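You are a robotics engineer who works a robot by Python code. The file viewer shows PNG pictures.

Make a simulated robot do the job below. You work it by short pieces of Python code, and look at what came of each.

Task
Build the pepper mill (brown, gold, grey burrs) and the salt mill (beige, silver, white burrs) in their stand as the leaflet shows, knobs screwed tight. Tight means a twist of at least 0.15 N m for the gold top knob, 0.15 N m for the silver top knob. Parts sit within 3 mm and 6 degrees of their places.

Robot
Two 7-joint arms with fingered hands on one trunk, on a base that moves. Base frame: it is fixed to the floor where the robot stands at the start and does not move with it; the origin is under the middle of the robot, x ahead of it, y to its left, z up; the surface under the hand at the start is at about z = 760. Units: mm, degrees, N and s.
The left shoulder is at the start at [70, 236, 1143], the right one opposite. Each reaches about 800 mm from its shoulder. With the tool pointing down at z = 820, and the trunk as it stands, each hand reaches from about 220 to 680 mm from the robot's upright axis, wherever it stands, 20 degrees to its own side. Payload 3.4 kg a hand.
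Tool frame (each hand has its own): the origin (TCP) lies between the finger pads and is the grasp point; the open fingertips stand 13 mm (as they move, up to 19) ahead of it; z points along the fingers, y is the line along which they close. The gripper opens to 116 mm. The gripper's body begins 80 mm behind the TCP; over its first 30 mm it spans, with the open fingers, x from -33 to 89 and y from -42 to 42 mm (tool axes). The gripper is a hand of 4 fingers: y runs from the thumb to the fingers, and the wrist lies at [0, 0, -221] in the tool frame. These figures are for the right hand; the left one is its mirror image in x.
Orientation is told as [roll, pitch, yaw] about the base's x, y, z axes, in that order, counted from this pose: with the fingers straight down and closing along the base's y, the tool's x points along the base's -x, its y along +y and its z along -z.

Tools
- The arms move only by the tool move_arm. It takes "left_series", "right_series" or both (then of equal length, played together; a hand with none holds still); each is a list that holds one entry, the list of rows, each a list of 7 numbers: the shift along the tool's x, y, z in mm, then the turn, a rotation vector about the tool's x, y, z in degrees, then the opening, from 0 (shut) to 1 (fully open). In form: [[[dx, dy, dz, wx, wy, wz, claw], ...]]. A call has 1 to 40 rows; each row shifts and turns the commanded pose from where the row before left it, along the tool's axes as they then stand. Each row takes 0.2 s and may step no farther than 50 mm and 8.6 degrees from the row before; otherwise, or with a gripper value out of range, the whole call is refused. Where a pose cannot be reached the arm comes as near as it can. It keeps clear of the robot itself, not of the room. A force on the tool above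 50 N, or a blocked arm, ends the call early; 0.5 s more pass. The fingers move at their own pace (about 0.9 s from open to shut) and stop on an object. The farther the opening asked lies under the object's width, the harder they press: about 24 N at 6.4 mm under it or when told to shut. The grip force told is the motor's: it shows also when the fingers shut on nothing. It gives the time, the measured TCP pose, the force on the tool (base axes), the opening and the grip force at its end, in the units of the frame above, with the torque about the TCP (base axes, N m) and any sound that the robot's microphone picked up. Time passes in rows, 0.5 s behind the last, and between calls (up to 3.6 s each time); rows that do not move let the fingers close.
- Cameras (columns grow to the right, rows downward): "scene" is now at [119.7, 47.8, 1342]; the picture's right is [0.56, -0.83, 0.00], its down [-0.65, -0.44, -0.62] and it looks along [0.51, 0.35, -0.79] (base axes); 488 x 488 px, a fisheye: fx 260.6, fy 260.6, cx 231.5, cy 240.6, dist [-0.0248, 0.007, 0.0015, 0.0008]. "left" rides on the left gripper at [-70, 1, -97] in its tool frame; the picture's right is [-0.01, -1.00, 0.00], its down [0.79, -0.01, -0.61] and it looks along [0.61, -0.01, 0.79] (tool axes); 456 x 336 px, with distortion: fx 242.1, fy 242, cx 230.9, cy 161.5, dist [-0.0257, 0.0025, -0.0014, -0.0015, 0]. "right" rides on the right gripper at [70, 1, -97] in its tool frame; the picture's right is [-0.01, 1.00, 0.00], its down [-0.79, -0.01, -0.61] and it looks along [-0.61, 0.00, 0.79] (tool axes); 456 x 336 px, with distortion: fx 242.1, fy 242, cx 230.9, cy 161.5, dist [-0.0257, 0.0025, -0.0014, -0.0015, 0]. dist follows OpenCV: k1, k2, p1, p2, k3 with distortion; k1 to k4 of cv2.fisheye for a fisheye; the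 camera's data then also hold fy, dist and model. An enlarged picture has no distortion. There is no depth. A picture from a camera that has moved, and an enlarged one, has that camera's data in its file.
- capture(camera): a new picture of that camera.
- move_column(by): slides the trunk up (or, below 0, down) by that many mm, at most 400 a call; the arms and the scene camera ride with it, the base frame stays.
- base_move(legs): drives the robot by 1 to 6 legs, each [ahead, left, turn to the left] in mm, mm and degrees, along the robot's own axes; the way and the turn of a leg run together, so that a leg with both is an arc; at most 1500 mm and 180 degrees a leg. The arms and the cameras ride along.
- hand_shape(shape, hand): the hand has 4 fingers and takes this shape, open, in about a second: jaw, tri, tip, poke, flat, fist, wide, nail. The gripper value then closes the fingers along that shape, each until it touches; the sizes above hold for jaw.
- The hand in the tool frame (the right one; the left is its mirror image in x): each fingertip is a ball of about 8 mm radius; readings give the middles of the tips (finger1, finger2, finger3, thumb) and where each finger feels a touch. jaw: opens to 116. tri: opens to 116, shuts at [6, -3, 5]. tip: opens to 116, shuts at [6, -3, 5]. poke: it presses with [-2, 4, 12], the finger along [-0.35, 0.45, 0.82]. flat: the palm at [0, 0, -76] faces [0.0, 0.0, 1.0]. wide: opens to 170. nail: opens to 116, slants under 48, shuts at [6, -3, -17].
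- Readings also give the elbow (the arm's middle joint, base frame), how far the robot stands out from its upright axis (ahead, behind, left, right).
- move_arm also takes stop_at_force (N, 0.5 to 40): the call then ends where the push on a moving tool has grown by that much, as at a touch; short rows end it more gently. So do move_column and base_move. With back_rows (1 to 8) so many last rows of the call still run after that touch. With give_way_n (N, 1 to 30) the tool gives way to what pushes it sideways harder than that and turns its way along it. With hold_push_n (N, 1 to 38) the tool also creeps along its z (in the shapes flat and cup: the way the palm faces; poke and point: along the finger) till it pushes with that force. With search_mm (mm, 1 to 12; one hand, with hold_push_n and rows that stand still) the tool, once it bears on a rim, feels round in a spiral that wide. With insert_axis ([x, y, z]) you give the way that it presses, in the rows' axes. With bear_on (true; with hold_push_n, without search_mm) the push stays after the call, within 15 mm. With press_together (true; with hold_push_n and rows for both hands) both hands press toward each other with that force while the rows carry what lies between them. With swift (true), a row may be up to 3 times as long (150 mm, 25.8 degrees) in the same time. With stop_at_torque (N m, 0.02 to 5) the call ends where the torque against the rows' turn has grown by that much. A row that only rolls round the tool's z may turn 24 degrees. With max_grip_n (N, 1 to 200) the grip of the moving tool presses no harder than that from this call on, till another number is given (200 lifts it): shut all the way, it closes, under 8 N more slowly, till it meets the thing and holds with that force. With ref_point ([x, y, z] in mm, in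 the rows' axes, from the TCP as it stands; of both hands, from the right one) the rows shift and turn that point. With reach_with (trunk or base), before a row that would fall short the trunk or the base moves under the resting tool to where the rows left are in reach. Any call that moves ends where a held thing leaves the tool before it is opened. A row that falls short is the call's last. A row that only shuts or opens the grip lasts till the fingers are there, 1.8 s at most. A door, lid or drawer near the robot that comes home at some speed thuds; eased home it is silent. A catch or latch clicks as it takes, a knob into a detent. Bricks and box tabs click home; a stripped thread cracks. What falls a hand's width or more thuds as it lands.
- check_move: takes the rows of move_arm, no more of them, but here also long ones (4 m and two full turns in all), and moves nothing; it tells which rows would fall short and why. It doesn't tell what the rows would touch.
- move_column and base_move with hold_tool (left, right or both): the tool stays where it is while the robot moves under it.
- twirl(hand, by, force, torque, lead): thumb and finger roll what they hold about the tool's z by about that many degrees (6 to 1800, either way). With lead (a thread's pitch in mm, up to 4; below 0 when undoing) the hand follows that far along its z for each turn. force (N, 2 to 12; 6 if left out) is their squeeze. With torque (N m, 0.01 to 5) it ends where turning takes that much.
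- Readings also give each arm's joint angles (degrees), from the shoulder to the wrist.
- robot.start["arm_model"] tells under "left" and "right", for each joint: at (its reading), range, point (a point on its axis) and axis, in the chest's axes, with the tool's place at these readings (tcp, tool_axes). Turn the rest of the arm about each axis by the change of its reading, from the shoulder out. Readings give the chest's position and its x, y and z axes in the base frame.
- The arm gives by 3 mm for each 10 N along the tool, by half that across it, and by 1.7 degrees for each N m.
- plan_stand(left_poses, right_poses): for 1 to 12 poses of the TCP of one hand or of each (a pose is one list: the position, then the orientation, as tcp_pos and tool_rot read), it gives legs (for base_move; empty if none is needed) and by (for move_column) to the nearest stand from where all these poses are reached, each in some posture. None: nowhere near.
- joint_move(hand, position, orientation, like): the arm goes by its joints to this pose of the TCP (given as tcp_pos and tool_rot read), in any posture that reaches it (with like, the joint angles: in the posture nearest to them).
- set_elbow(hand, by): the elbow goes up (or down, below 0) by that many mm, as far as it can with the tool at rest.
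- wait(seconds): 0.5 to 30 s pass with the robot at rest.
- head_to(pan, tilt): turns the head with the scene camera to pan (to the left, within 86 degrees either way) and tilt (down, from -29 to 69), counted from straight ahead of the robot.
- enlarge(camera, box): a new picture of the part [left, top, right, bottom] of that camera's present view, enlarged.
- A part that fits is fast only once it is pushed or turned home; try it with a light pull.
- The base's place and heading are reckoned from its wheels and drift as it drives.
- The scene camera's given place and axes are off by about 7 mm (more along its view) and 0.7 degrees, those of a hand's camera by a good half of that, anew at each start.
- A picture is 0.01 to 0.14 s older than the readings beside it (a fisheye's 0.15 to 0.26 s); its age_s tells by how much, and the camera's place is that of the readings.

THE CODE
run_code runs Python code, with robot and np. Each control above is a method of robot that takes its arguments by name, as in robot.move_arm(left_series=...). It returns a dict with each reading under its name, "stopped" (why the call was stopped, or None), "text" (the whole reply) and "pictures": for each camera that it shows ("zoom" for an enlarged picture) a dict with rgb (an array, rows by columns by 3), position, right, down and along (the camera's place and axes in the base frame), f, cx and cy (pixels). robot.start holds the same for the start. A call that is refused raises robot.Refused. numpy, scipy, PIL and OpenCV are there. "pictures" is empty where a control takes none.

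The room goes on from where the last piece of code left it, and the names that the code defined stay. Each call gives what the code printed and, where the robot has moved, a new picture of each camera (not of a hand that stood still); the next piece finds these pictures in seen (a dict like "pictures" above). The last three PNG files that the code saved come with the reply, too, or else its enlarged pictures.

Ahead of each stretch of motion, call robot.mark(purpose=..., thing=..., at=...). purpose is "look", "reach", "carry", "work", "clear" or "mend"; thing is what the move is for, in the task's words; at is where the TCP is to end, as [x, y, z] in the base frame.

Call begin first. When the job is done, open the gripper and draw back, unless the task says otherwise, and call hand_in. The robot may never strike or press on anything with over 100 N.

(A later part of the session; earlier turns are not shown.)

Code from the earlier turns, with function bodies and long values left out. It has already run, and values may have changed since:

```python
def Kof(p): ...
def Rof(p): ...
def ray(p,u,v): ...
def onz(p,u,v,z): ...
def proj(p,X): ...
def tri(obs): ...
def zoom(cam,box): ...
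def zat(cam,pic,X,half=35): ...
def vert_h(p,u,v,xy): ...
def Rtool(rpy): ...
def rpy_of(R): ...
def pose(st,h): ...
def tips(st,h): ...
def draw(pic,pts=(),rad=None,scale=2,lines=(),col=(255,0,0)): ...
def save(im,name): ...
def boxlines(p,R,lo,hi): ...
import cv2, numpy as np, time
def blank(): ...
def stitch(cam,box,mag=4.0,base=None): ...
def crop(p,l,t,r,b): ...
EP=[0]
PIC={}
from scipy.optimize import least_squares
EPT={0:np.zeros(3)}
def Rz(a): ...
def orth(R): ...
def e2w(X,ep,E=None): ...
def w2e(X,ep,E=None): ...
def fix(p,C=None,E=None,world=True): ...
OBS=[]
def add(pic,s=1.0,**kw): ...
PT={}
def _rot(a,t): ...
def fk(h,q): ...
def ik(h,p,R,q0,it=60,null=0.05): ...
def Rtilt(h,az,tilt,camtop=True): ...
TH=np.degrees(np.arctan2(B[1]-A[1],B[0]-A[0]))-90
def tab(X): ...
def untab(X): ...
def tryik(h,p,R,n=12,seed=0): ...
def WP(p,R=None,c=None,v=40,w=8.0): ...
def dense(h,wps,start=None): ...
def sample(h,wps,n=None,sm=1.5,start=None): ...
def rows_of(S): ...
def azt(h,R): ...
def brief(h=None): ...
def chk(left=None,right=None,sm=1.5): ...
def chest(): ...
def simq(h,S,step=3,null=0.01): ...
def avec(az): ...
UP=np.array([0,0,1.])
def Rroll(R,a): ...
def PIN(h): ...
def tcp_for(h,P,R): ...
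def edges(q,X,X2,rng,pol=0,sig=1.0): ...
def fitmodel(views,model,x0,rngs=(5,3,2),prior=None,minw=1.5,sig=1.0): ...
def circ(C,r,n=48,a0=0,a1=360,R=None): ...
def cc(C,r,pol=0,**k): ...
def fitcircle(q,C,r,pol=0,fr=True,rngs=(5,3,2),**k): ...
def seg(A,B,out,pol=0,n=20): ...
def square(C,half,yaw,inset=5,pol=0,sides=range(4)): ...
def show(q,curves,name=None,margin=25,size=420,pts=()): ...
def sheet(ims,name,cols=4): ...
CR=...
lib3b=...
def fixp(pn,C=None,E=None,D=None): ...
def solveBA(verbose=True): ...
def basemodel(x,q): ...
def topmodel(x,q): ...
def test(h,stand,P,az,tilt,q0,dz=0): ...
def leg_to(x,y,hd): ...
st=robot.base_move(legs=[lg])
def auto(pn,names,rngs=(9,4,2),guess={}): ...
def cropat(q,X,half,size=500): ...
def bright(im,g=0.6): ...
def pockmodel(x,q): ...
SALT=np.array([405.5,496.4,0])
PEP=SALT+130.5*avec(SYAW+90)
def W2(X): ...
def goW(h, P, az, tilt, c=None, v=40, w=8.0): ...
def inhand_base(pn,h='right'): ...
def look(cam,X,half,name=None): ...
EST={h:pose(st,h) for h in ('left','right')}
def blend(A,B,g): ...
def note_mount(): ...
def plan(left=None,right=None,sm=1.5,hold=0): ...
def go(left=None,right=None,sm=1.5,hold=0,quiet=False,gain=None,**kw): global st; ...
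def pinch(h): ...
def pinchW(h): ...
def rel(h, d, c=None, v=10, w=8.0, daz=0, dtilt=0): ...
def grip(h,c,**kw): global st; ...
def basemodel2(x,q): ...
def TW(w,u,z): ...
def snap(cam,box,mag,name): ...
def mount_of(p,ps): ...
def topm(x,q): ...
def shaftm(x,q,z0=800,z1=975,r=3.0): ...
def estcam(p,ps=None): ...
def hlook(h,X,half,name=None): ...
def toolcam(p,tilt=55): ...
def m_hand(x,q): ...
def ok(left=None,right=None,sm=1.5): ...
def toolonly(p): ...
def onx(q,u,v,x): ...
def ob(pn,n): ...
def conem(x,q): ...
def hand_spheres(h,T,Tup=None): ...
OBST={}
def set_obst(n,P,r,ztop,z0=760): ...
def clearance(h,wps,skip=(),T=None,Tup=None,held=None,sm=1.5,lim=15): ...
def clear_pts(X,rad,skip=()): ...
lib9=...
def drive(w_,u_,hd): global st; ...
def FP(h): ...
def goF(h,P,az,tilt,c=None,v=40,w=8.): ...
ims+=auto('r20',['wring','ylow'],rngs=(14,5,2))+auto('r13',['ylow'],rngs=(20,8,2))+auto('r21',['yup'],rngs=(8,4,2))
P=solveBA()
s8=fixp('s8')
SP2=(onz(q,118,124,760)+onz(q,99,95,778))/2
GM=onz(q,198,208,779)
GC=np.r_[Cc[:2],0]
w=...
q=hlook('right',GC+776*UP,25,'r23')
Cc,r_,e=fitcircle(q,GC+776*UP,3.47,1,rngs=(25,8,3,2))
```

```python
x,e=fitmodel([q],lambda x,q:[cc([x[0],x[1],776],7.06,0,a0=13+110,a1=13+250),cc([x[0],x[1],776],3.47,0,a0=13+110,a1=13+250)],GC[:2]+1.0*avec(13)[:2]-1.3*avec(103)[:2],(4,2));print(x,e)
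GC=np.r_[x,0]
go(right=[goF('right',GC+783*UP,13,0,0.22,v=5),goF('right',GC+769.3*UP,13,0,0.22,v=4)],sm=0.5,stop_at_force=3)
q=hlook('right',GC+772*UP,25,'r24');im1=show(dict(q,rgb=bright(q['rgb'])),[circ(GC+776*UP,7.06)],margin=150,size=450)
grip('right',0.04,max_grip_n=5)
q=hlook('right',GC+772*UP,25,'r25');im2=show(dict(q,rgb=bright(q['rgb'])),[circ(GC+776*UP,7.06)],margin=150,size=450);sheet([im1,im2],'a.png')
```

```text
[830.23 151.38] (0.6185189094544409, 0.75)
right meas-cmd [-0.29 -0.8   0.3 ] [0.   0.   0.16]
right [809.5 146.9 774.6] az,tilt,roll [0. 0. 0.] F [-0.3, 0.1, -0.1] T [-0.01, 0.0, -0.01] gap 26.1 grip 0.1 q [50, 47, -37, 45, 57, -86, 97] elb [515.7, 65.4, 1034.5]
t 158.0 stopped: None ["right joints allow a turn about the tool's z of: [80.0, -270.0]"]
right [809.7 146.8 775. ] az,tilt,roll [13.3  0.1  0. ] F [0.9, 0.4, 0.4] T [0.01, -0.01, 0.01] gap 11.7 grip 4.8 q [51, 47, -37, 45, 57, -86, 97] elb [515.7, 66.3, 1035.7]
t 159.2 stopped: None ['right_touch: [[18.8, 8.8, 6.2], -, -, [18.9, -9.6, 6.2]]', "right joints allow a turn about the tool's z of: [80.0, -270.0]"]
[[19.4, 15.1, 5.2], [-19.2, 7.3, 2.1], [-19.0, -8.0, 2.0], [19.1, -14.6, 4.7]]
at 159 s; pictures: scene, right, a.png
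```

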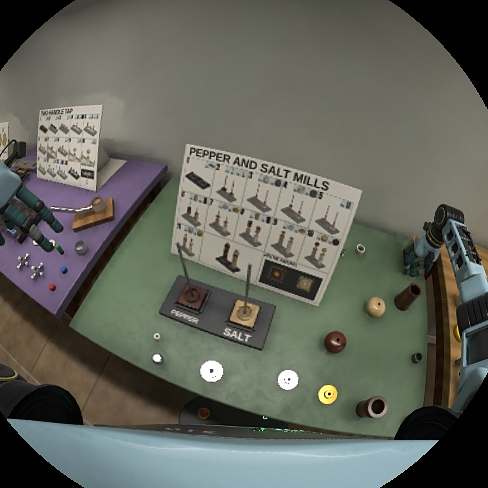

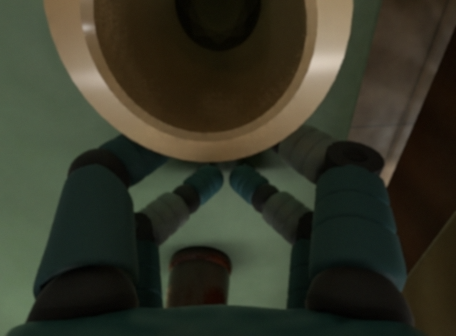

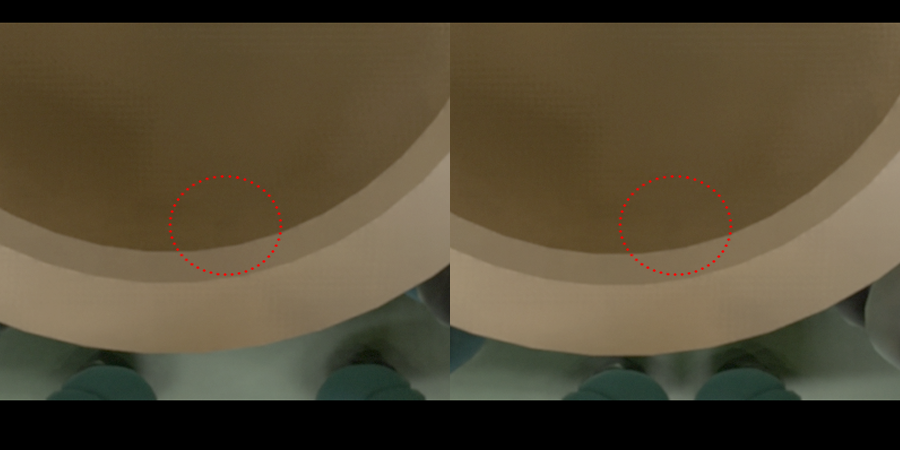

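```python
G2=TW(483,172,0)
w=[goF('right',GC+781*UP-2*avec(13),13,0,v=6),goF('right',G2+783*UP,12,0,v=20),goF('right',G2+773*UP,12,0,v=6)]
clearance('right',w,skip=('gcone','table'),T=15)
robot.mark(purpose='carry',thing='grey cone burr',at=list(W2(G2)+775*UP))
go(right=w,max_grip_n=5)
q=hlook('right',G2+776*UP,25,'r26');im1=show(dict(q,rgb=bright(q['rgb'])),[circ(G2+780*UP,7.06),circ(G2+764*UP,9.5)],margin=100,size=450);save(im1,'a.png')
```

```text
right clearance {'ylowfoot': (12.3, 0.0)} of 11
right meas-cmd [ 0.49 -1.13  0.2 ] [0.08 0.12 0.06]
right [747.4 239.1 778.2] az,tilt,roll [147.2    0.14  -0.1 ] F [0.2, 0.3, -0.7] T [-0.02, 0.01, 0.01] gap 11.5 grip 5.4 q [43, 47, -38, 70, 57, -91, 119] elb [502.1, 56.2, 1011.2]
t 161.8 stopped: None ['right_touch: [[19.5, 8.3, 7.7], -, -, [18.6, -10.0, 6.9]]', "right joints allow a turn about the tool's z of: [100.0, -290.0]"]
at 162 s; pictures: scene, right, a.png
```

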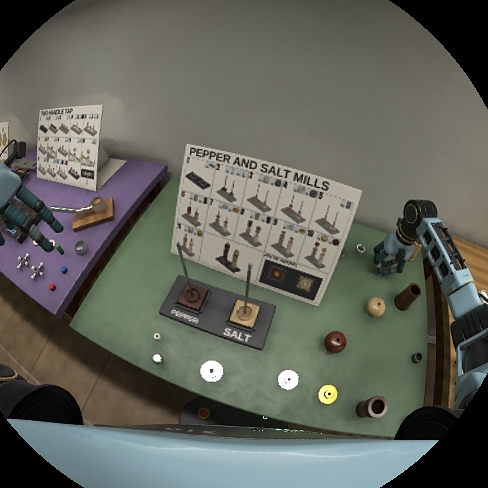

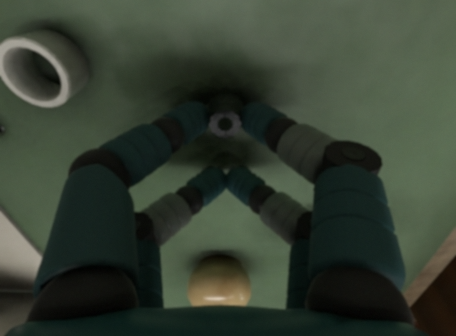

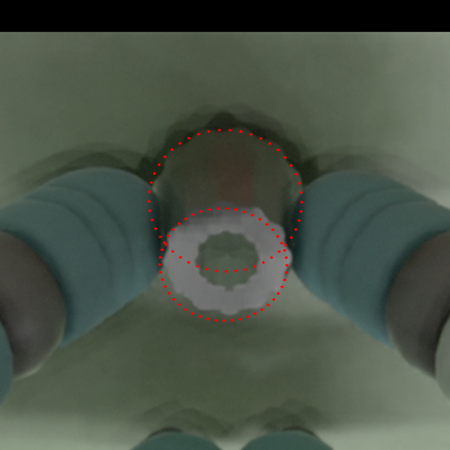

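```python
go(right=[goF('right',G2+769.3*UP,12,0,v=2)],sm=0.5,quiet=True)
grip('right',0.24)
set_obst('gcone',G2,9.5,776);azg=12
w=[goF('right',G2+782*UP,12,0,v=8),goW('right',G2-12*avec(azg)+790*UP,azg,45,v=25),goW('right',G2-4*avec(azg)+780*UP,azg,61,0.24,v=10)]
clearance('right',w+[goW('right',G2+769*UP,azg,61)])
robot.mark(purpose='reach',thing='grey cone burr',at=list(W2(G2)+788*UP))
if ok(right=w):
    go(right=w)
    q=hlook('right',G2+776*UP,25,'r27');q['rgb']=bright(q['rgb'])
    Cc,r_,e=fitcircle(q,G2+776*UP,3.47,1,rngs=(20,8,3,2));print(Cc,r_,e,(Cc-pinchW('right'))@Rz(azg));save(show(q,[circ(Cc,r_),circ(Cc,7.06),circ(Cc-16*UP,9.5)],margin=100,size=450),'a.png')
```

```text
right [746.7 239.2 774.1] az,tilt,roll [147.2    0.14  -0.1 ] F [-1.3, 0.2, -0.4] T [-0.01, 0.03, 0.0] gap 26.8 grip 0.0 q [42, 47, -38, 70, 57, -90, 119] elb [500.6, 55.5, 1008.9]
t 164.0 stopped: None ["right joints allow a turn about the tool's z of: [100.0, -290.0]"]
[[18.4, 21.5, 4.8], [-19.2, 19.4, 4.0], [-19.1, -20.0, 3.9], [19.2, -21.6, 4.8]]
right clearance {'table': (1.0, 12.0), 'gcone': (4.3, 0.0), 'yhead': (10.4, 12.0)} of 12
11 rows: every row is in reach
right meas-cmd [-0.71 -1.5   0.16] [-0.09 -0.02 -0.22]
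right [765.6 242.9 799.2] az,tilt,roll [11.87 61.    0.1 ] F [0.1, -0.4, 0.0] T [0.04, -0.01, 0.0] gap 27.3 grip 0.0 q [-2, 56, -24, 107, -11, -49, 167] elb [409.1, -41.4, 979.3]
t 166.7 stopped: None ["right joints allow a turn about the tool's z of: [90.0, -360.0]"]
[768.27 243.83 776.  ] 3.495430644690775 (0.4147624245646276, 1.0) [ 4.87  0.29 -4.04]
at 167 s; pictures: scene, right, a.png
```

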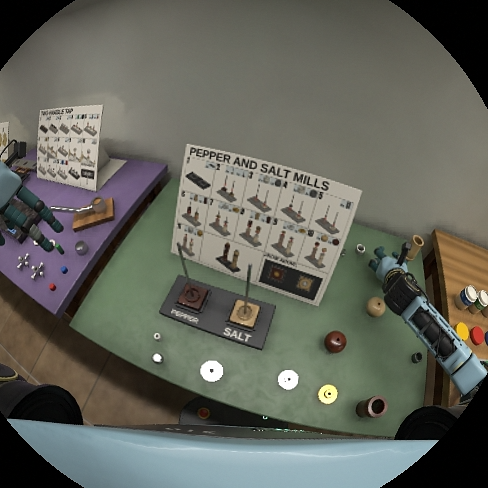

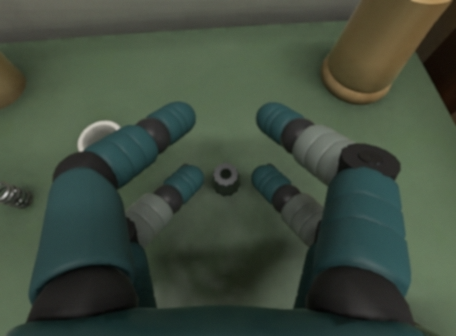

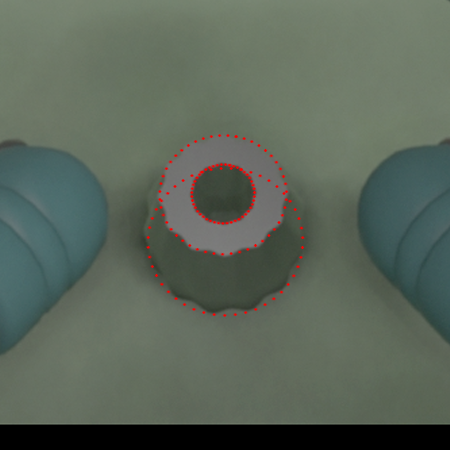

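```python
G2=np.r_[Cc[:2],0]+0.4*avec(azg)
go(right=[goW('right',G2+774*UP,azg,61,0.22,v=5),goW('right',G2+769.3*UP,azg,61,0.21,v=3)],sm=0.5,quiet=True)
grip('right',0.04,max_grip_n=5)
robot.mark(purpose='carry',thing='grey cone burr',at=list(W2(PEP)+1025*UP))
go(right=[rel('right',15*UP,v=6)],quiet=True);brief('right')
def inhand(h,name,tilt,model,x0,half=22,rngs=(12,5,2),prior=None,dz=0):
    hlook(h,pinchW(h)+dz*UP,half,name);q=toolcam(PIC[name],tilt);q['rgb']=bright(q['rgb'])
    x,e=fitmodel([q],model,x0,rngs,prior=prior);print('in hand',x,e);return x,show(q,model(x,q),margin=80,size=450)
def cone_in(x,q): return [cc([x[0],x[1],x[2]],3.47,0),cc([x[0],x[1],x[2]],7.06,0),cc([x[3],x[4],x[2]-15.7],9.4,0,a0=125,a1=235)]
xg,im=inhand('right','r28',61,cone_in,[0,0,6.7,0,0],prior=np.array([5,5,.5,5,5]));save(im,'a.png')
```

```text
right [771.3 244.9 786.4] az,tilt,roll [11.86 60.9   0.15] F [0.6, 0.1, 2.4] T [0.05, -0.04, 0.0] gap 11.2 grip 4.9 q [-4, 49, -18, 104, -12, -46, 161] elb [395.3, -30.6, 953.6]
t 173.8 stopped: None ['right_touch: [-, [-18.6, 9.7, 5.3], [-19.8, -10.4, 5.5], -]', "right joints allow a turn about the tool's z of: [90.0, -360.0]"]
[[19.3, 4.9, 1.8], [-19.2, 15.3, 5.1], [-18.5, -15.4, 5.8], [18.7, -11.3, 3.4]]
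right [770.9 244.9 800.6] az,tilt,roll [11.63 61.    0.24] F [0.2, -0.2, -0.2] T [0.03, 0.0, -0.03] gap 11.1 grip 4.8 q [-6, 44, -12, 106, -10, -47, 152] elb [377.8, -21.8, 941.3]
t 175.5 stopped: None ['right_touch: [-, [-20.7, 8.8, 6.7], [-19.5, -9.2, 5.0], -]', "right joints allow a turn about the tool's z of: [90.0, -360.0]"]
in hand [-0.92 -0.78  6.88 -1.06 -0.62] (0.5563439104979137, 0.7183098591549296)
at 177 s; pictures: scene, right, a.png
```

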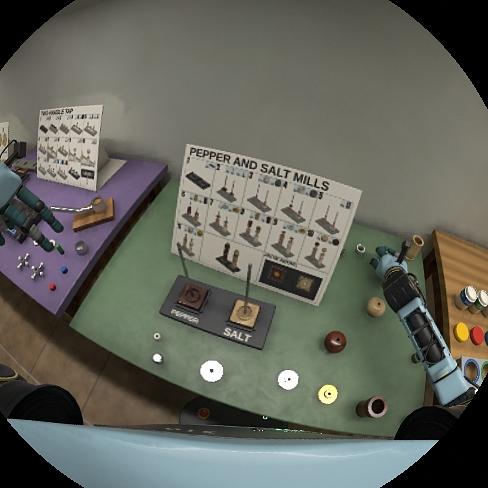

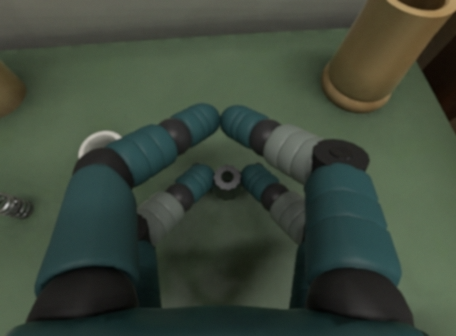

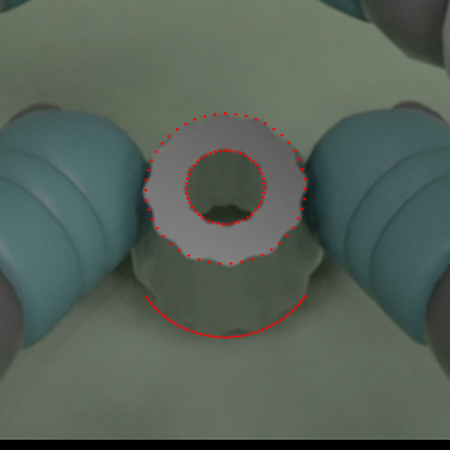

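```python
del OBST['gcone']
go(right=[rel('right',[0,0,75],v=30)],quiet=True)
drive(-250,480,15)
def register(names,name=None,rngs=(10,4,2)):
    base=dict(robot.capture(camera='scene')['pictures']['scene'],cam='scene',ep=EP[0]);obs=[]
    for n in names:
        u,v=proj(fix(base),PT[n])[0];u=min(max(u,41),447);v=min(max(v,41),447)
        z=zoom('scene',[u-40,v-40,u+40,v+40]);z.update(cam='scene',ep=EP[0]);q=fix(z)
        C,r_,e=fitcircle(q,PT[n],*CR[n],fr=False,rngs=rngs);C,r_,e=fitcircle(q,C,*CR[n],rngs=(2,2))
        if e[1]>0.75 and abs(r_-CR[n][0])<0.1*CR[n][0]: obs.append((n,w2e(C,EP[0])))
        else: print('miss',n,end=' ')
    def res(x): return np.concatenate([(e2w(X,0,{0:x})-PT[n])[:2] for n,X in obs]+[[(x[2]-EPT[EP[0]][2])*1.0]])
    s=least_squares(res,EPT[EP[0]],loss='soft_l1',f_scale=0.5);EPT[EP[0]]=s.x
    print('epoch',EP[0],s.x,{n:s.fun[2*i:2*i+2].round(1).tolist() for i,(n,X) in enumerate(obs)})
register(['wcone','smid','stop','gtop','bhead'])
def fitshaft(q,C,r=3.0,z0=805,z1=978):
    n=np.cross(UP,C+900*UP-q['position']);n/=np.linalg.norm(n)
    m=lambda x,q:shaftm([*(C+n*x[0])[:2],*(C+n*x[1])[:2]],q,z0,z1,x[2])
    x,e=fitmodel([q],m,[0,0,r],(6,3,2));return x,n,e
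s9=snap('scene',[195,185,310,310],6,'s9')
for C_ in (SALT,PEP):
    xs,e=fitmodel([dict(s9,rgb=bright(s9['rgb']))],lambda x,q:[cc([x[0],x[1],798.6],15.65,0,a0=45,a1=350)],C_[:2],(6,3,2));print(xs,e,fitshaft(s9,np.r_[xs,0]))
save(draw(s9,[X+z*UP for X in (SALT,PEP) for z in (790,993)],scale=1),'a.png')
```

```text
leg [-83.72944394983962, 80.62566049180896, -0.32316525892202463] -> [-23.3 315.1  32.3] None
left [  58.4  803.3 1094.2] az,tilt,roll [-147.8    0.1    0. ] F [-0.1, -0.2, -0.2] T [0.01, 0.02, 0.05] gap 116.0 grip 0.1 q [17, 101, 12, 120, -65, 109, -56] elb [-229.5, 786.4, 1208.4]
right [656.7 268.1 876.7] az,tilt,roll [11.54 61.    0.19] F [-0.1, 0.5, 0.7] T [-0.01, 0.0, -0.01] gap 11.1 grip 5.0 q [-5, 48, -5, 116, 1, -57, 144] elb [278.1, -9.5, 953.2]
t 182.4 stopped: None ['right_touch: [-, [-19.5, 8.9, 6.0], [-20.1, -9.2, 5.9], -]']
epoch 3 [-0.18  1.17 -0.09] {'wcone': [-0.1, 0.1], 'smid': [0.1, -0.1], 'stop': [-0.0, 0.0], 'gtop': [0.1, 0.0], 'bhead': [-0.1, -0.0]}
[405.17 494.72] (0.12213836622537608, 1.0) (array([ 0.  , -0.01,  2.97]), array([-0.27,  0.96,  0.  ]), (0.15648037414897464, 0.9125))
[366.5  619.03] (0.18236182950765906, 1.0) (array([ 0.03, -0.03,  2.93]), array([-0.61,  0.79,  0.  ]), (0.09579470030412546, 0.975))
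at 189 s; pictures: scene, right, left, a.png
```

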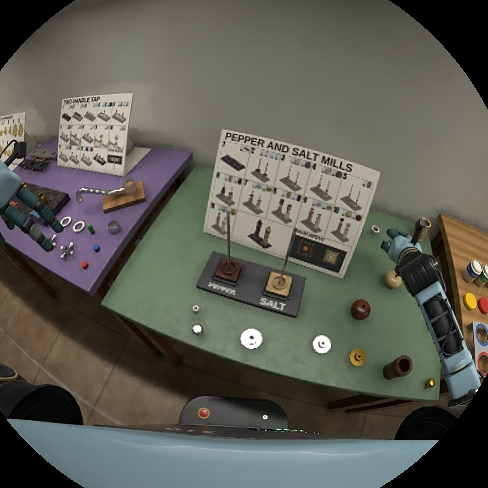

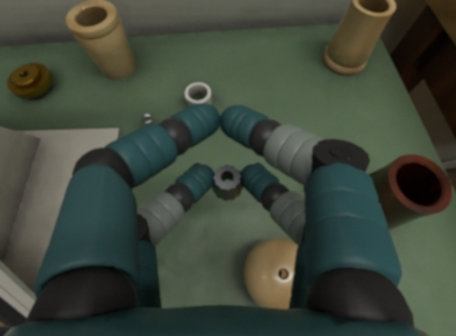

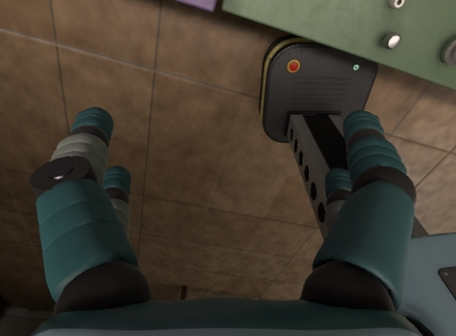

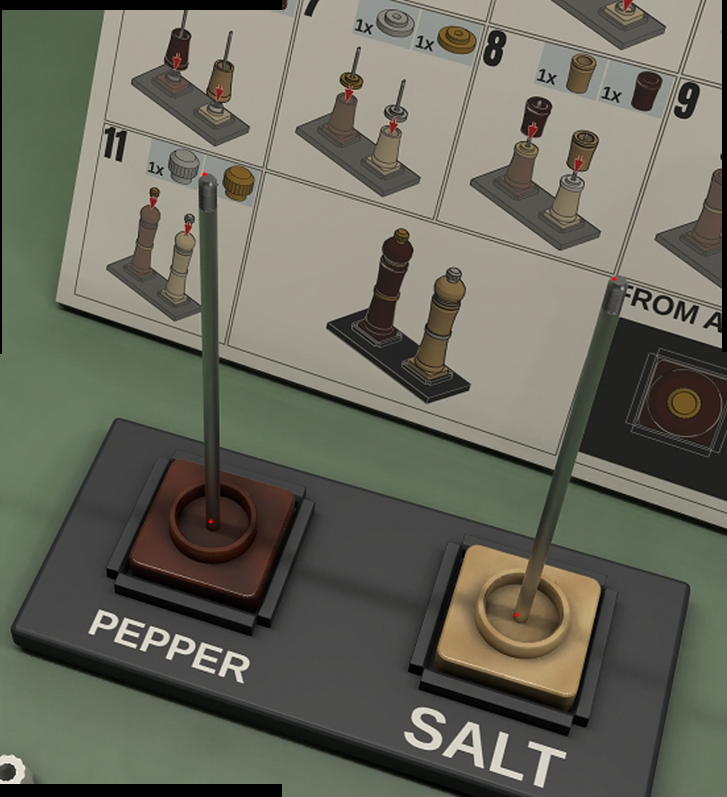

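```python
AX={'salt':np.array([405.2,494.7,0]),'pep':np.array([366.5,619.0,0])};ZTIP=992.5
azp=44
w=[goW('right',TW(300,300,960),50,61,v=40),goW('right',TW(225,450,1040),58,61),goW('right',AX['pep']+1056*UP-8*avec(107),azp,61),goW('right',AX['pep']+1047*UP,azp,61,v=8)]
clearance('right',w,T=15,Tup=8,held=[(0,11)],lim=40)
robot.mark(purpose='carry',thing='grey cone burr',at=list(W2(AX['pep'])+825*UP))
if ok(right=w):
    go(right=w)
    hlook('right',pinchW('right')-15*UP,22,'r29');q=toolcam(PIC['r29'],61);q['rgb']=bright(q['rgb'])
    save(draw(q,[[0,0,ZTIP-1047],[0,0,-100]],scale=2),'a.png')
```

```text
right clearance {} of 18
18 rows: right hand would fall short: row 9, 10, 11, 14, 15, 16, 17 (row 9: joint 4 at its end (1 is at the shoulder); short by 24.0 mm and 1.0 degrees; another posture of the arm reaches the last pose; with reach_with the robot looks for a place from which the rows are in reach)
at 190 s; pictures: scene
```

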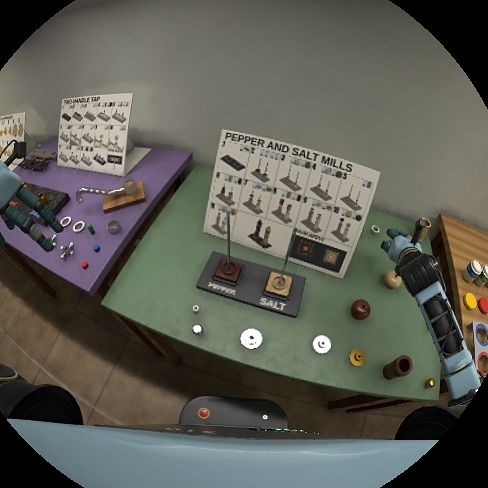

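```python
def mk(azp,zh=1047): return [goW('right',TW(330,290,960),55,61,v=40),goW('right',TW(290,450,1040),66,61),goW('right',TW(235,590,zh+9),azp+8,61),goW('right',AX['pep']+(zh+7)*UP,azp,61,v=20),goW('right',AX['pep']+zh*UP,azp,61,v=8)]
for a in (44,52):
    w=mk(a);clearance('right',w,T=15,Tup=8,held=[(0,11)],lim=40);ok(right=w)
    ok(right=w+[goW('right',AX['pep']+805*UP,a,61)])
S=plan(right=mk(48));simq('right',S['right'],3,null=0.0)
```

```text
right clearance {} of 20
20 rows: every row is in reach
26 rows: every row is in reach
right clearance {} of 20
20 rows: every row is in reach
26 rows: every row is in reach
0 [659, 265, 877] [-5, 48, -5, 116, 1, -57, 144] err 0 elb [278, -10, 955]
3 [631, 285, 917] [-16, 62, 5, 123, 22, -44, 136] err 0 elb [284, -56, 1015]
6 [594, 313, 972] [-42, 76, 35, 125, 65, -29, 104] err 0 elb [291, -83, 1090]
9 [542, 392, 1023] [-38, 92, 35, 130, 66, -28, 117] err 0 elb [335, -59, 1148]
12 [483, 482, 1062] [-43, 116, 46, 133, 50, -31, 153] err 0 elb [379, 9, 1229]
15 [413, 569, 1074] [-64, 139, 76, 130, 42, -61, 170] err 31 elb [418, 128, 1235]
18 [374, 616, 1073] [-64, 145, 85, 125, 43, -80, 170] err 133 elb [416, 156, 1246]
20 [369, 622, 1066] [-64, 145, 85, 125, 43, -83, 170] err 155 elb [416, 156, 1246]
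at 194 s; pictures: scene
```

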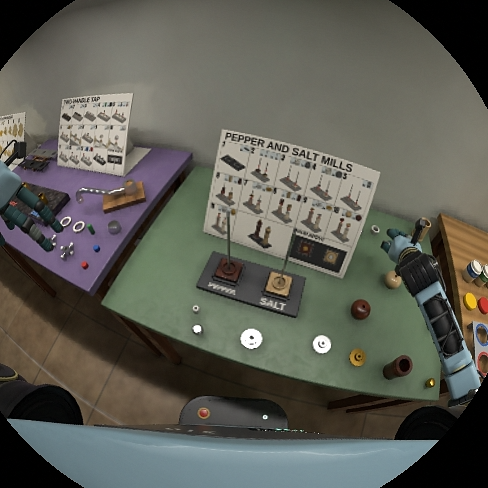

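```python
azp=48;w=mk(azp)
if ok(right=w):
    go(right=w)
    hlook('right',pinchW('right')-15*UP,22,'r29');q=toolcam(PIC['r29'],61);q['rgb']=bright(q['rgb'])
    save(draw(q,[[0,0,ZTIP-1047],[0,0,-100]],scale=2),'a.png')
```

```text
20 rows: every row is in reach
right meas-cmd [-1.11  4.67  1.16] [-0.17 -0.04 -0.16]
right [ 367.8  626.7 1067.2] az,tilt,roll [47.86 60.9   0.15] F [0.4, -0.1, -0.1] T [0.0, -0.04, -0.04] gap 11.4 grip 4.5 q [49, 4, -53, 121, 2, -100, 135] elb [345.9, 274.3, 976.9]
t 202.0 stopped: None ['right_touch: [-, [-20.3, 8.8, 5.9], [-19.8, -8.3, 6.0], -]', "right joints allow a turn about the tool's z of: [50.0, -360.0]"]
at 203 s; pictures: scene, right, a.png
```

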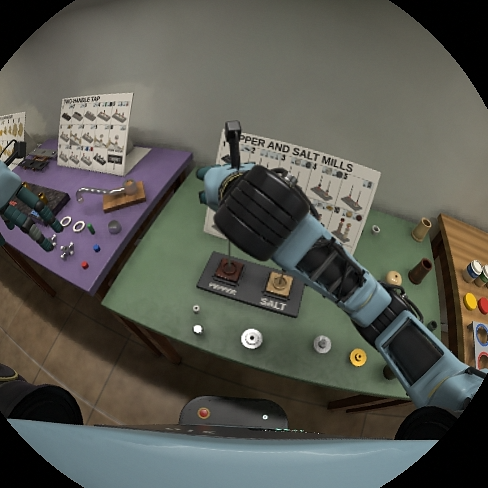

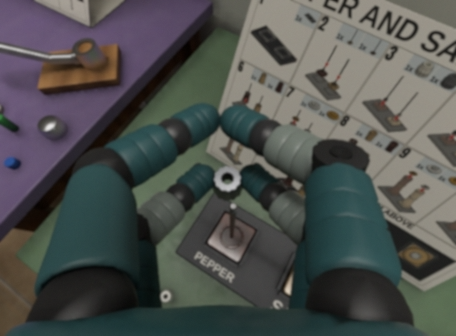

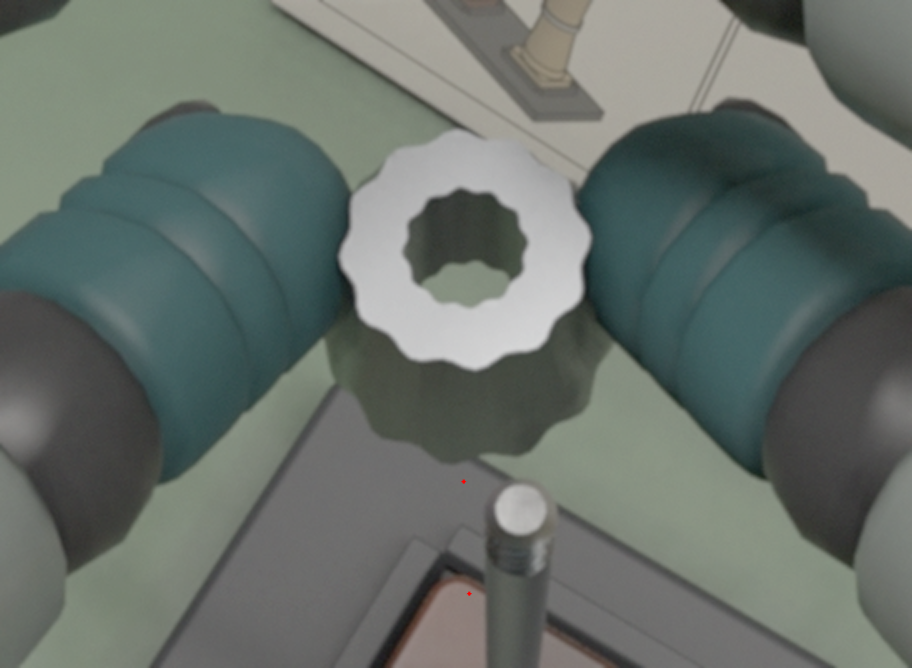

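```python
def TC(name,g=0.6):
    """picture posed with the pinch at the origin, x level along the fingers, z up (as EST has it)"""
    p=PIC[name];h=p['cam'];P,R=p['est'];az=azt(h,R)[0];R2=Rz(-az)@R;q=dict(p,ep=0);q=estcam(q,(-R2@PIN(h),R2));q['rgb']=bright(q['rgb'],g);return q
def cone2(x,q): return [cc([x[0],x[1],x[2]],3.45,0),cc([x[0],x[1],x[2]],7.0,0),cc([x[3],x[4],x[2]-15.7],9.35,0,a0=125,a1=235),cc([x[3],x[4],x[2]-15.7],3.45,0,a0=-40,a1=40,n=16)]
def tipm(x,q,L=28):
    T=np.array(x[:3]);n=np.cross(UP,T-q['position']);n/=np.linalg.norm(n)
    return [cc(T,x[3],0,n=32)]+[seg(T+s*n*2.97-18*UP,T+s*n*2.97-(18+L)*UP,s*n,0,20) for s in (1,-1)]
q=TC('r29');xc,e=fitmodel([q],cone2,[-0.9,-0.8,6.9,-1.5,-0.6],(12,6,3),prior=np.array([5,5,1,5,5]),sig=1.5);print('cone',xc,e)
T=onz(q,520/2,509/2,-55);xt,e=fitmodel([q],tipm,[*T,2.15],(4,2,2),prior=np.array([5,5,20,1]));print('tip',xt,e,'expected z',ZTIP-pinchW('right')[2])
q0=TC('r28');x0_,e=fitmodel([q0],cone2,[-0.9,-0.8,6.9,-1,-0.6],(8,4,3),prior=np.array([5,5,1,5,5]),sig=1.5);print('cone before',x0_,e)
sheet([show(q,cone2(xc,q)+tipm(xt,q),size=600),show(q0,cone2(x0_,q0),size=600)],'a.png')
```

```text
cone [-1.82 -0.78  6.81 -0.63 -0.97] (0.7950435893714294, 0.54375)
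tip [ -1.75  -4.71 -57.27   2.08] (0.11659391366327372, 0.9305555555555556) expected z -55.08332364119042
cone before [-1.13 -0.77  7.4  -1.74 -0.25] (0.778731080358504, 0.6540880503144654)
at 203 s; pictures: a.png
```

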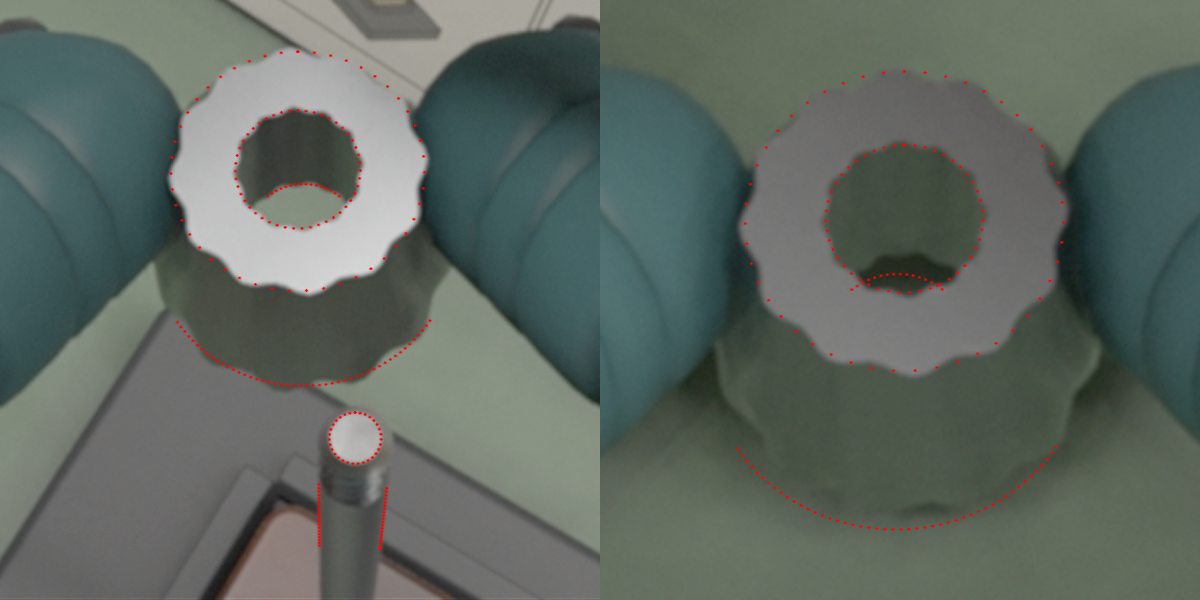

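```python
def hrel(h,dx,dy,dz,**k):   # shift in the hand's level frame
    az=azt(h,EST[h][1])[0]+EPT[EP[0]][2];return rel(h,dx*avec(az)+dy*avec(az+90)+dz*UP,**k)
go(right=[hrel('right',-0.95,-3.76,-25,v=10,dtilt=-2.5),hrel('right',-0.95,-3.76,-43.9,v=6,dtilt=-2.5)],sm=1,gain=0)
hlook('right',pinchW('right')-15*UP,22,'r30');q=TC('r30')
xc,e=fitmodel([q],cone2,[-1.5,-0.8,6.8,-1.0,-0.95],(8,5,3),prior=np.array([5,5,1,5,5]),sig=1.5);print('cone',xc,e)
def rodm(x,q,z0=-50,z1=-110):
    A=np.array([x[0],x[1],z0]);B=np.array([x[0],x[1]+x[2],z1]);n=np.cross(UP,A-q['position']);n/=np.linalg.norm(n)
    return [seg(A+s*n*2.97,B+s*n*2.97,s*n,0,25) for s in (1,-1)]
xr,e=fitmodel([q],rodm,[-1.15,-0.92,0],(10,4,2),prior=np.array([.01,9,.3]));print('rod',xr,e)
save(show(q,cone2(xc,q)+rodm(xr,q)+[circ([-1.15,xr[1],-11.9],2.08)],size=700),'a.png')
```

```text
right meas-cmd [-0.06  1.35 -0.39] [0.33 0.15 0.11]
right [ 371.   623.1 1022.1] az,tilt,roll [48.29 58.6  -0.26] F [-0.8, -0.5, -0.7] T [-0.02, 0.04, 0.03] gap 11.4 grip 4.9 q [44, 8, -55, 121, 1, -96, 137] elb [339.2, 251.0, 957.5]
t 207.0 stopped: None ['right_touch: [-, [-19.5, 8.3, 6.0], [-19.8, -7.7, 5.9], -]', "right joints allow a turn about the tool's z of: [50.0, -360.0]"]
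cone [-1.14 -0.78  5.81 -0.99 -0.93] (0.8920587180329886, 0.559748427672956)
rod [-1.15 -0.84 -0.18] (0.0852268395262267, 0.96)
at 208 s; pictures: scene, right, a.png
```

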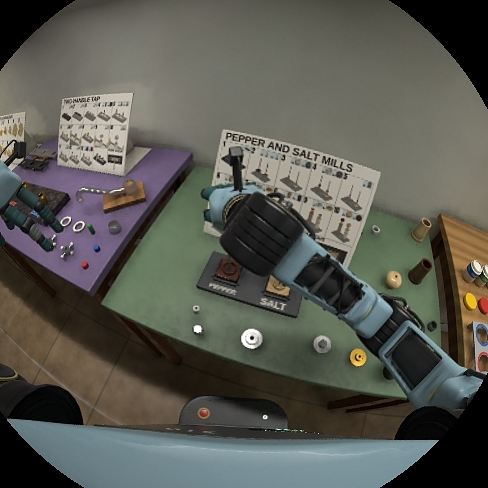

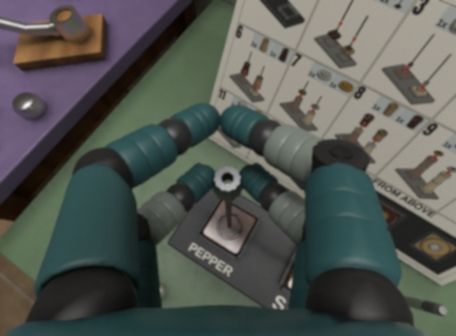

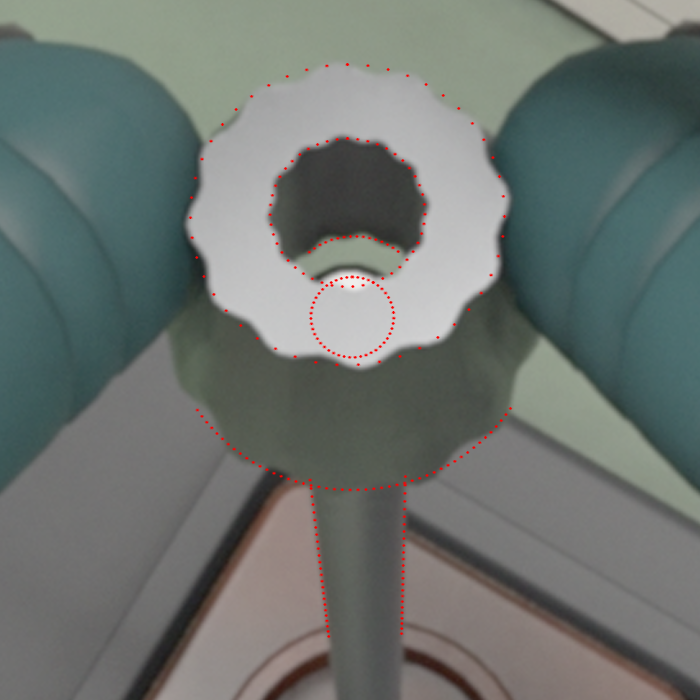

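```python
go(right=[hrel('right',0.25,0.05,-2,v=2),hrel('right',0.25,0.05,-24,v=3)],sm=0,stop_at_force=2,gain=0)
hlook('right',pinchW('right')-5*UP,22,'r31');q=TC('r31');ims=[show(q,cone2(xc,q),size=450,margin=60)]
if not st['stopped']:
    go(right=[hrel('right',0,0,-90,v=12)],sm=1.5,gain=0,stop_at_force=3)
    hlook('right',pinchW('right')-30*UP,30,'r32');q=TC('r32');zc=798.6-pinchW('right')[2]
    xb,e=fitmodel([q],lambda x,q:[cc([x[0],x[1],x[2]],15.65,0,a0=100,a1=260)],[-1,-0.8,zc],(10,4,2),prior=np.array([9,9,.5]));print('collar',xb,e)
    ims.append(show(q,cone2(xc,q)+[circ(xb,15.65)],size=450,margin=40))
sheet(ims,'a.png');print(pinchW('right'))
```

```text
right meas-cmd [-0.9  -0.17 -0.09] [0.3  0.11 0.12]
right [370.3 621.8 998.4] az,tilt,roll [48.27 58.6  -0.21] F [-1.5, -0.2, 0.2] T [0.0, 0.01, 0.0] gap 11.4 grip 4.9 q [41, 9, -57, 121, -1, -92, 138] elb [334.2, 239.6, 949.4]
t 212.5 stopped: None ['right_touch: [-, [-19.6, 9.4, 6.0], [-19.7, -8.4, 5.9], -]', "right joints allow a turn about the tool's z of: [50.0, -360.0]"]
right meas-cmd [-1.2   1.53 -1.29] [0.3  0.11 0.12]
right [370.  623.5 907.2] az,tilt,roll [48.27 58.6  -0.21] F [-0.6, -0.3, -0.2] T [0.03, -0.02, 0.0] gap 11.4 grip 5.0 q [33, 15, -64, 116, -9, -79, 145] elb [317.7, 202.5, 923.2]
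t 218.0 stopped: None ['right_touch: [-, [-20.1, 9.2, 6.4], [-19.6, -8.4, 5.6], -]', "right joints allow a turn about the tool's z of: [60.0, -330.0]"]
collar [ -2.12  -1.11 -91.  ] (0.09222933189373578, 1.0)
[368.23 618.31 889.68]
at 219 s; pictures: scene, right, a.png
```

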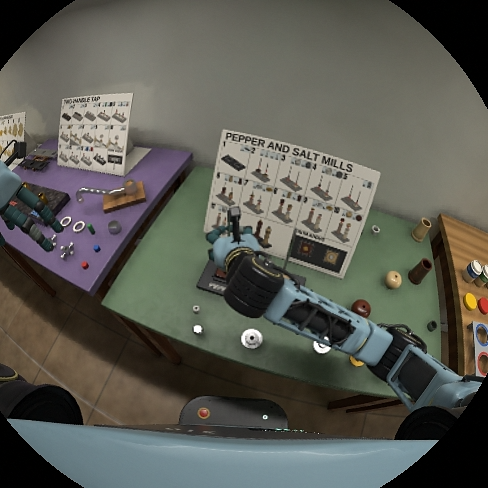

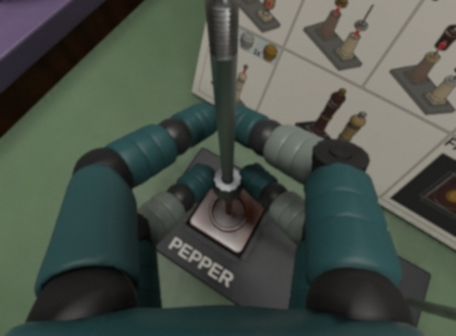

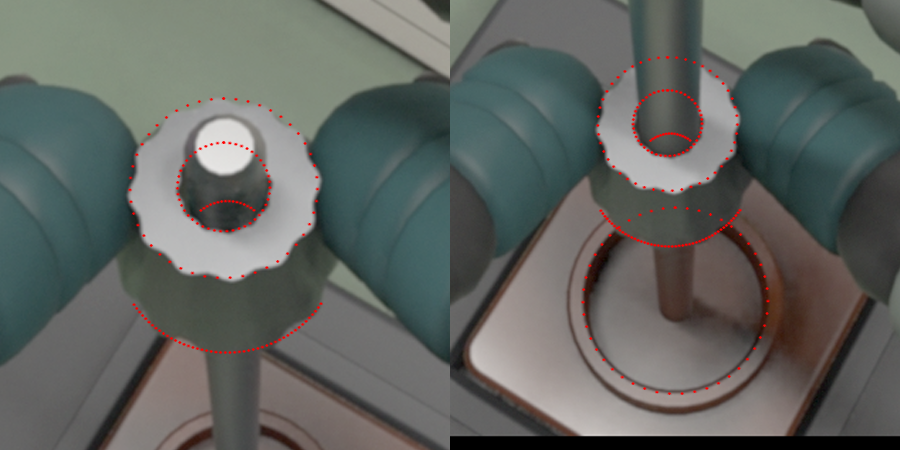

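```python
dz=813-pinchW('right')[2]
go(right=[hrel('right',-0.8,-0.25,dz,v=15)],sm=1.5,gain=0,quiet=True)
go(right=[hrel('right',0,0,-12,v=2)],sm=0,gain=0,stop_at_force=2);print(pinchW('right'))
hlook('right',pinchW('right')-5*UP,24,'r33');ims=[show(TC('r33'),[circ([0,0,0],18,8)],size=450,margin=10)]
sheet(ims,'a.png')
```

```text
right meas-cmd [-0.15  1.19 -0.  ] [0.3  0.11 0.22]
right [370.7 622.4 826.8] az,tilt,roll [48.37 58.6  -0.21] F [0.6, 0.6, -1.2] T [0.01, -0.03, 0.01] gap 11.3 grip 5.4 q [27, 17, -68, 107, -17, -68, 151] elb [302.9, 183.0, 909.0]
t 224.8 stopped: stopped in row 4 (right hand): the force on the tool changed by as much as was asked; the commanded pose now lies on the row's line, as far along as the tool got ['right_touch: [-, [-19.3, 9.3, 6.1], [-19.6, -7.8, 6.1], -]', "right joints allow a turn about the tool's z of: [50.0, -360.0]", "stopped in row 4 (right hand): the force on the tool changed by as much as was asked; the commanded pose now lies on the row's line, as far along as the tool got"]
[367.88 617.54 807.99]
at 226 s; pictures: scene, right, a.png
```

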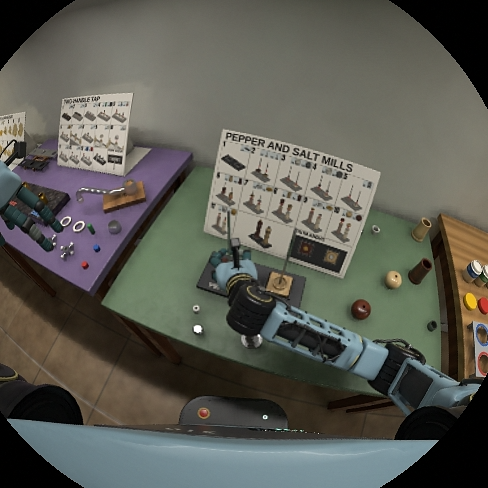

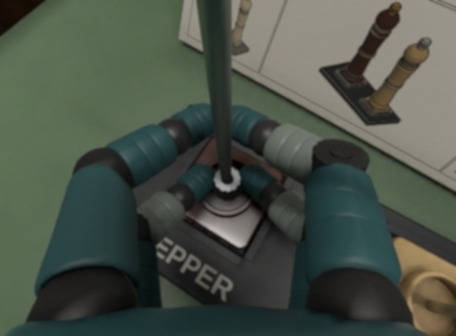

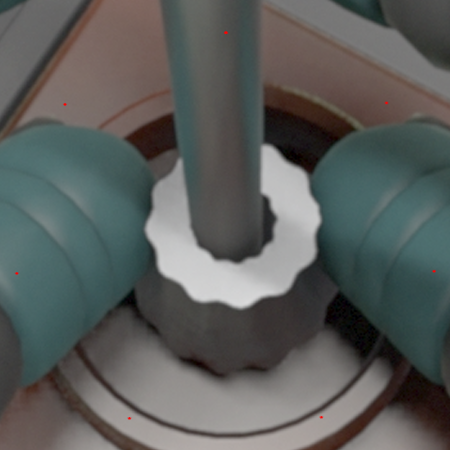

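```python
robot.mark(purpose='clear',thing='grey cone burr',at=list(EST['right'][0]))
grip('right',0.27)
hlook('right',pinchW('right')-5*UP,24,'r34');q=TC('r34')
xs,e=fitmodel([q],lambda x,q:[cc(x[:3],7.0,0,a0=60,a1=300),cc([x[0],x[1],x[3]],15.65,0,a0=100,a1=260)],[-1.5,-1,-2.5,-9.4],(12,5,3),prior=np.array([5,5,5,.5]),sig=1.5);print(xs,e,'cone top over collar top',xs[2]-xs[3])
save(show(q,[circ(xs[:3],7),circ([xs[0],xs[1],xs[3]],15.65)],size=450,margin=30),'a.png')
GR=np.r_[PT['gring'][:2],0]
def out_pep(c): return [hrel('right',-15,0,20,c=c,v=15),goW('right',TW(160,600,840),55,61,c,v=30),goW('right',TW(145,520,840),58,61,c),goW('right',TW(190,420,840),66,61,c)]
for a in (-5,-18):
    w=out_pep(0.3)+[goW('right',TW(255,290,845),50,61),goW('right',TW(250,130,840),15,61),goW('right',GR-15*avec(a)+810*UP,a,61,0.33),goW('right',GR+769*UP,a,61,0.33)]
    clearance('right',w,lim=20);ok(right=w)
```

```text
right [371.2 622.8 826. ] az,tilt,roll [48.17 58.6  -0.21] F [-0.1, 0.3, -0.5] T [-0.03, 0.0, -0.01] gap 30.5 grip 0.0 q [27, 17, -68, 107, -17, -68, 151] elb [297.8, 179.9, 908.2]
t 227.7 stopped: None ["right joints allow a turn about the tool's z of: [50.0, -360.0]"]
[[18.5, 23.1, 4.2], [-18.9, 24.1, 5.3], [-19.3, -24.2, 5.2], [19.1, -23.7, 4.8]]
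[-0.67 -0.92 -0.22 -9.35] (0.1831654052797, 0.6979166666666666) cone top over collar top 9.132869025710585
right clearance {'nbtable': (0.1, 22.0), 'table': (1.0, 22.0), 'gring': (4.9, 22.0), 'pepbase': (10.0, 0.0), 'pepshaft': (10.4, 0.0), 'nbthings': (14.1, 22.0), 'stand': (19.0, 0.0)} of 22
22 rows: every row is in reach
right clearance {'table': (1.0, 24.0), 'gring': (5.1, 24.0), 'nbtable': (8.6, 24.0), 'pepbase': (10.0, 0.0), 'pepshaft': (10.4, 0.0), 'bup': (13.3, 24.0), 'stand': (19.0, 0.0)} of 24
24 rows: every row is in reach
at 228 s; pictures: scene, right, a.png
```

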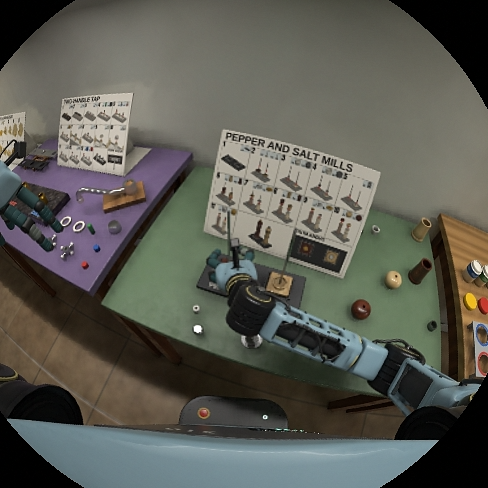

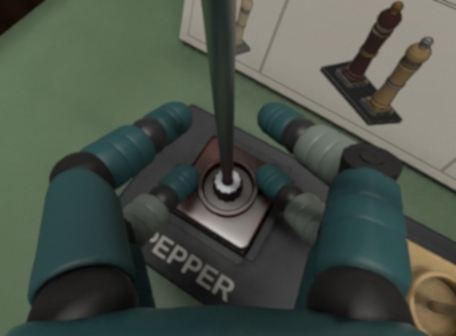

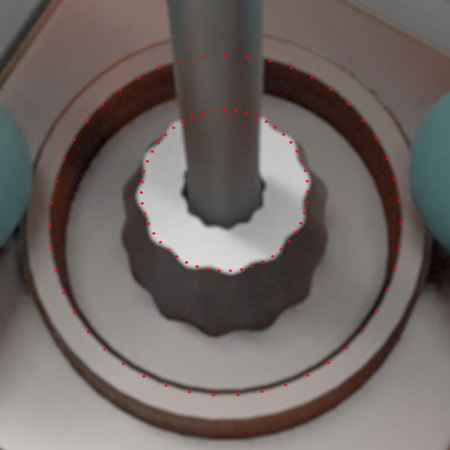

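```python
azr=-16
w=out_pep(0.3)+[goW('right',TW(255,290,845),50,61),goW('right',TW(250,140,845),15,61),goW('right',GR-12*avec(azr)+800*UP,azr,61,0.33,v=25)]
clearance('right',w,lim=15)
robot.mark(purpose='reach',thing='grey ring burr',at=list(W2(GR)+790*UP))
go(right=w)
WC=np.r_[PT['wcone'][:2],0];azl=-55
Rl=Rtilt('left',azl-EPT[EP[0]][2],61);pl=tcp_for('left',W2(WC-25*avec(azl)+850*UP),Rl)
c_,Rc_=chest()
for q0_ in ([30,70,-70,115,95,-35,45],[0,50,-30,120,100,-45,30],[20,60,-50,115,-80,40,-130]):
    qq,e,pts=ik('left',Rc_.T@(pl-c_),Rc_.T@Rl,q0_,it=60,null=0.0);print(qq,e,tab(e2w(Rc_@pts[3]+c_,EP[0])))
print(tab(e2w(EST['left'][0],EP[0])),tab(e2w(pl,EP[0])))
```

```text
right clearance {'pepbase': (10.0, 0.0), 'pepshaft': (10.4, 0.0), 'nbtable': (14.2, 23.0)} of 23
right meas-cmd [-1.47 -0.34  2.56] [-0.17 -0.06  0.04]
right [538.9  43.1 821.6] az,tilt,roll [-15.94  61.1    0.14] F [0.0, -0.7, -1.0] T [0.0, 0.0, 0.04] gap 36.0 grip 0.1 q [-42, 11, 30, 130, -15, -47, 140] elb [59.7, 17.3, 930.0]
t 233.6 stopped: None ["right joints allow a turn about the tool's z of: [60.0, -360.0]"]
[ 31.41  73.86 -56.77 114.17 131.35 -46.28   6.16] 3.464514247423766e-13 [-251.98  986.34 1068.38]
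[  3.25  59.7  -20.78 114.16 112.71 -59.97  16.81] 2.7479280177308556e-13 [-274.37  954.53  999.7 ]
[  15.09   69.03  -37.36  114.2   -56.89   51.4  -168.67] 2.4315224193585136e-13 [-263.05  976.28 1040.46]
[ -28.16  913.88 1094.8 ] [ 82.63 708.88 869.04]
at 234 s; pictures: scene, right
```

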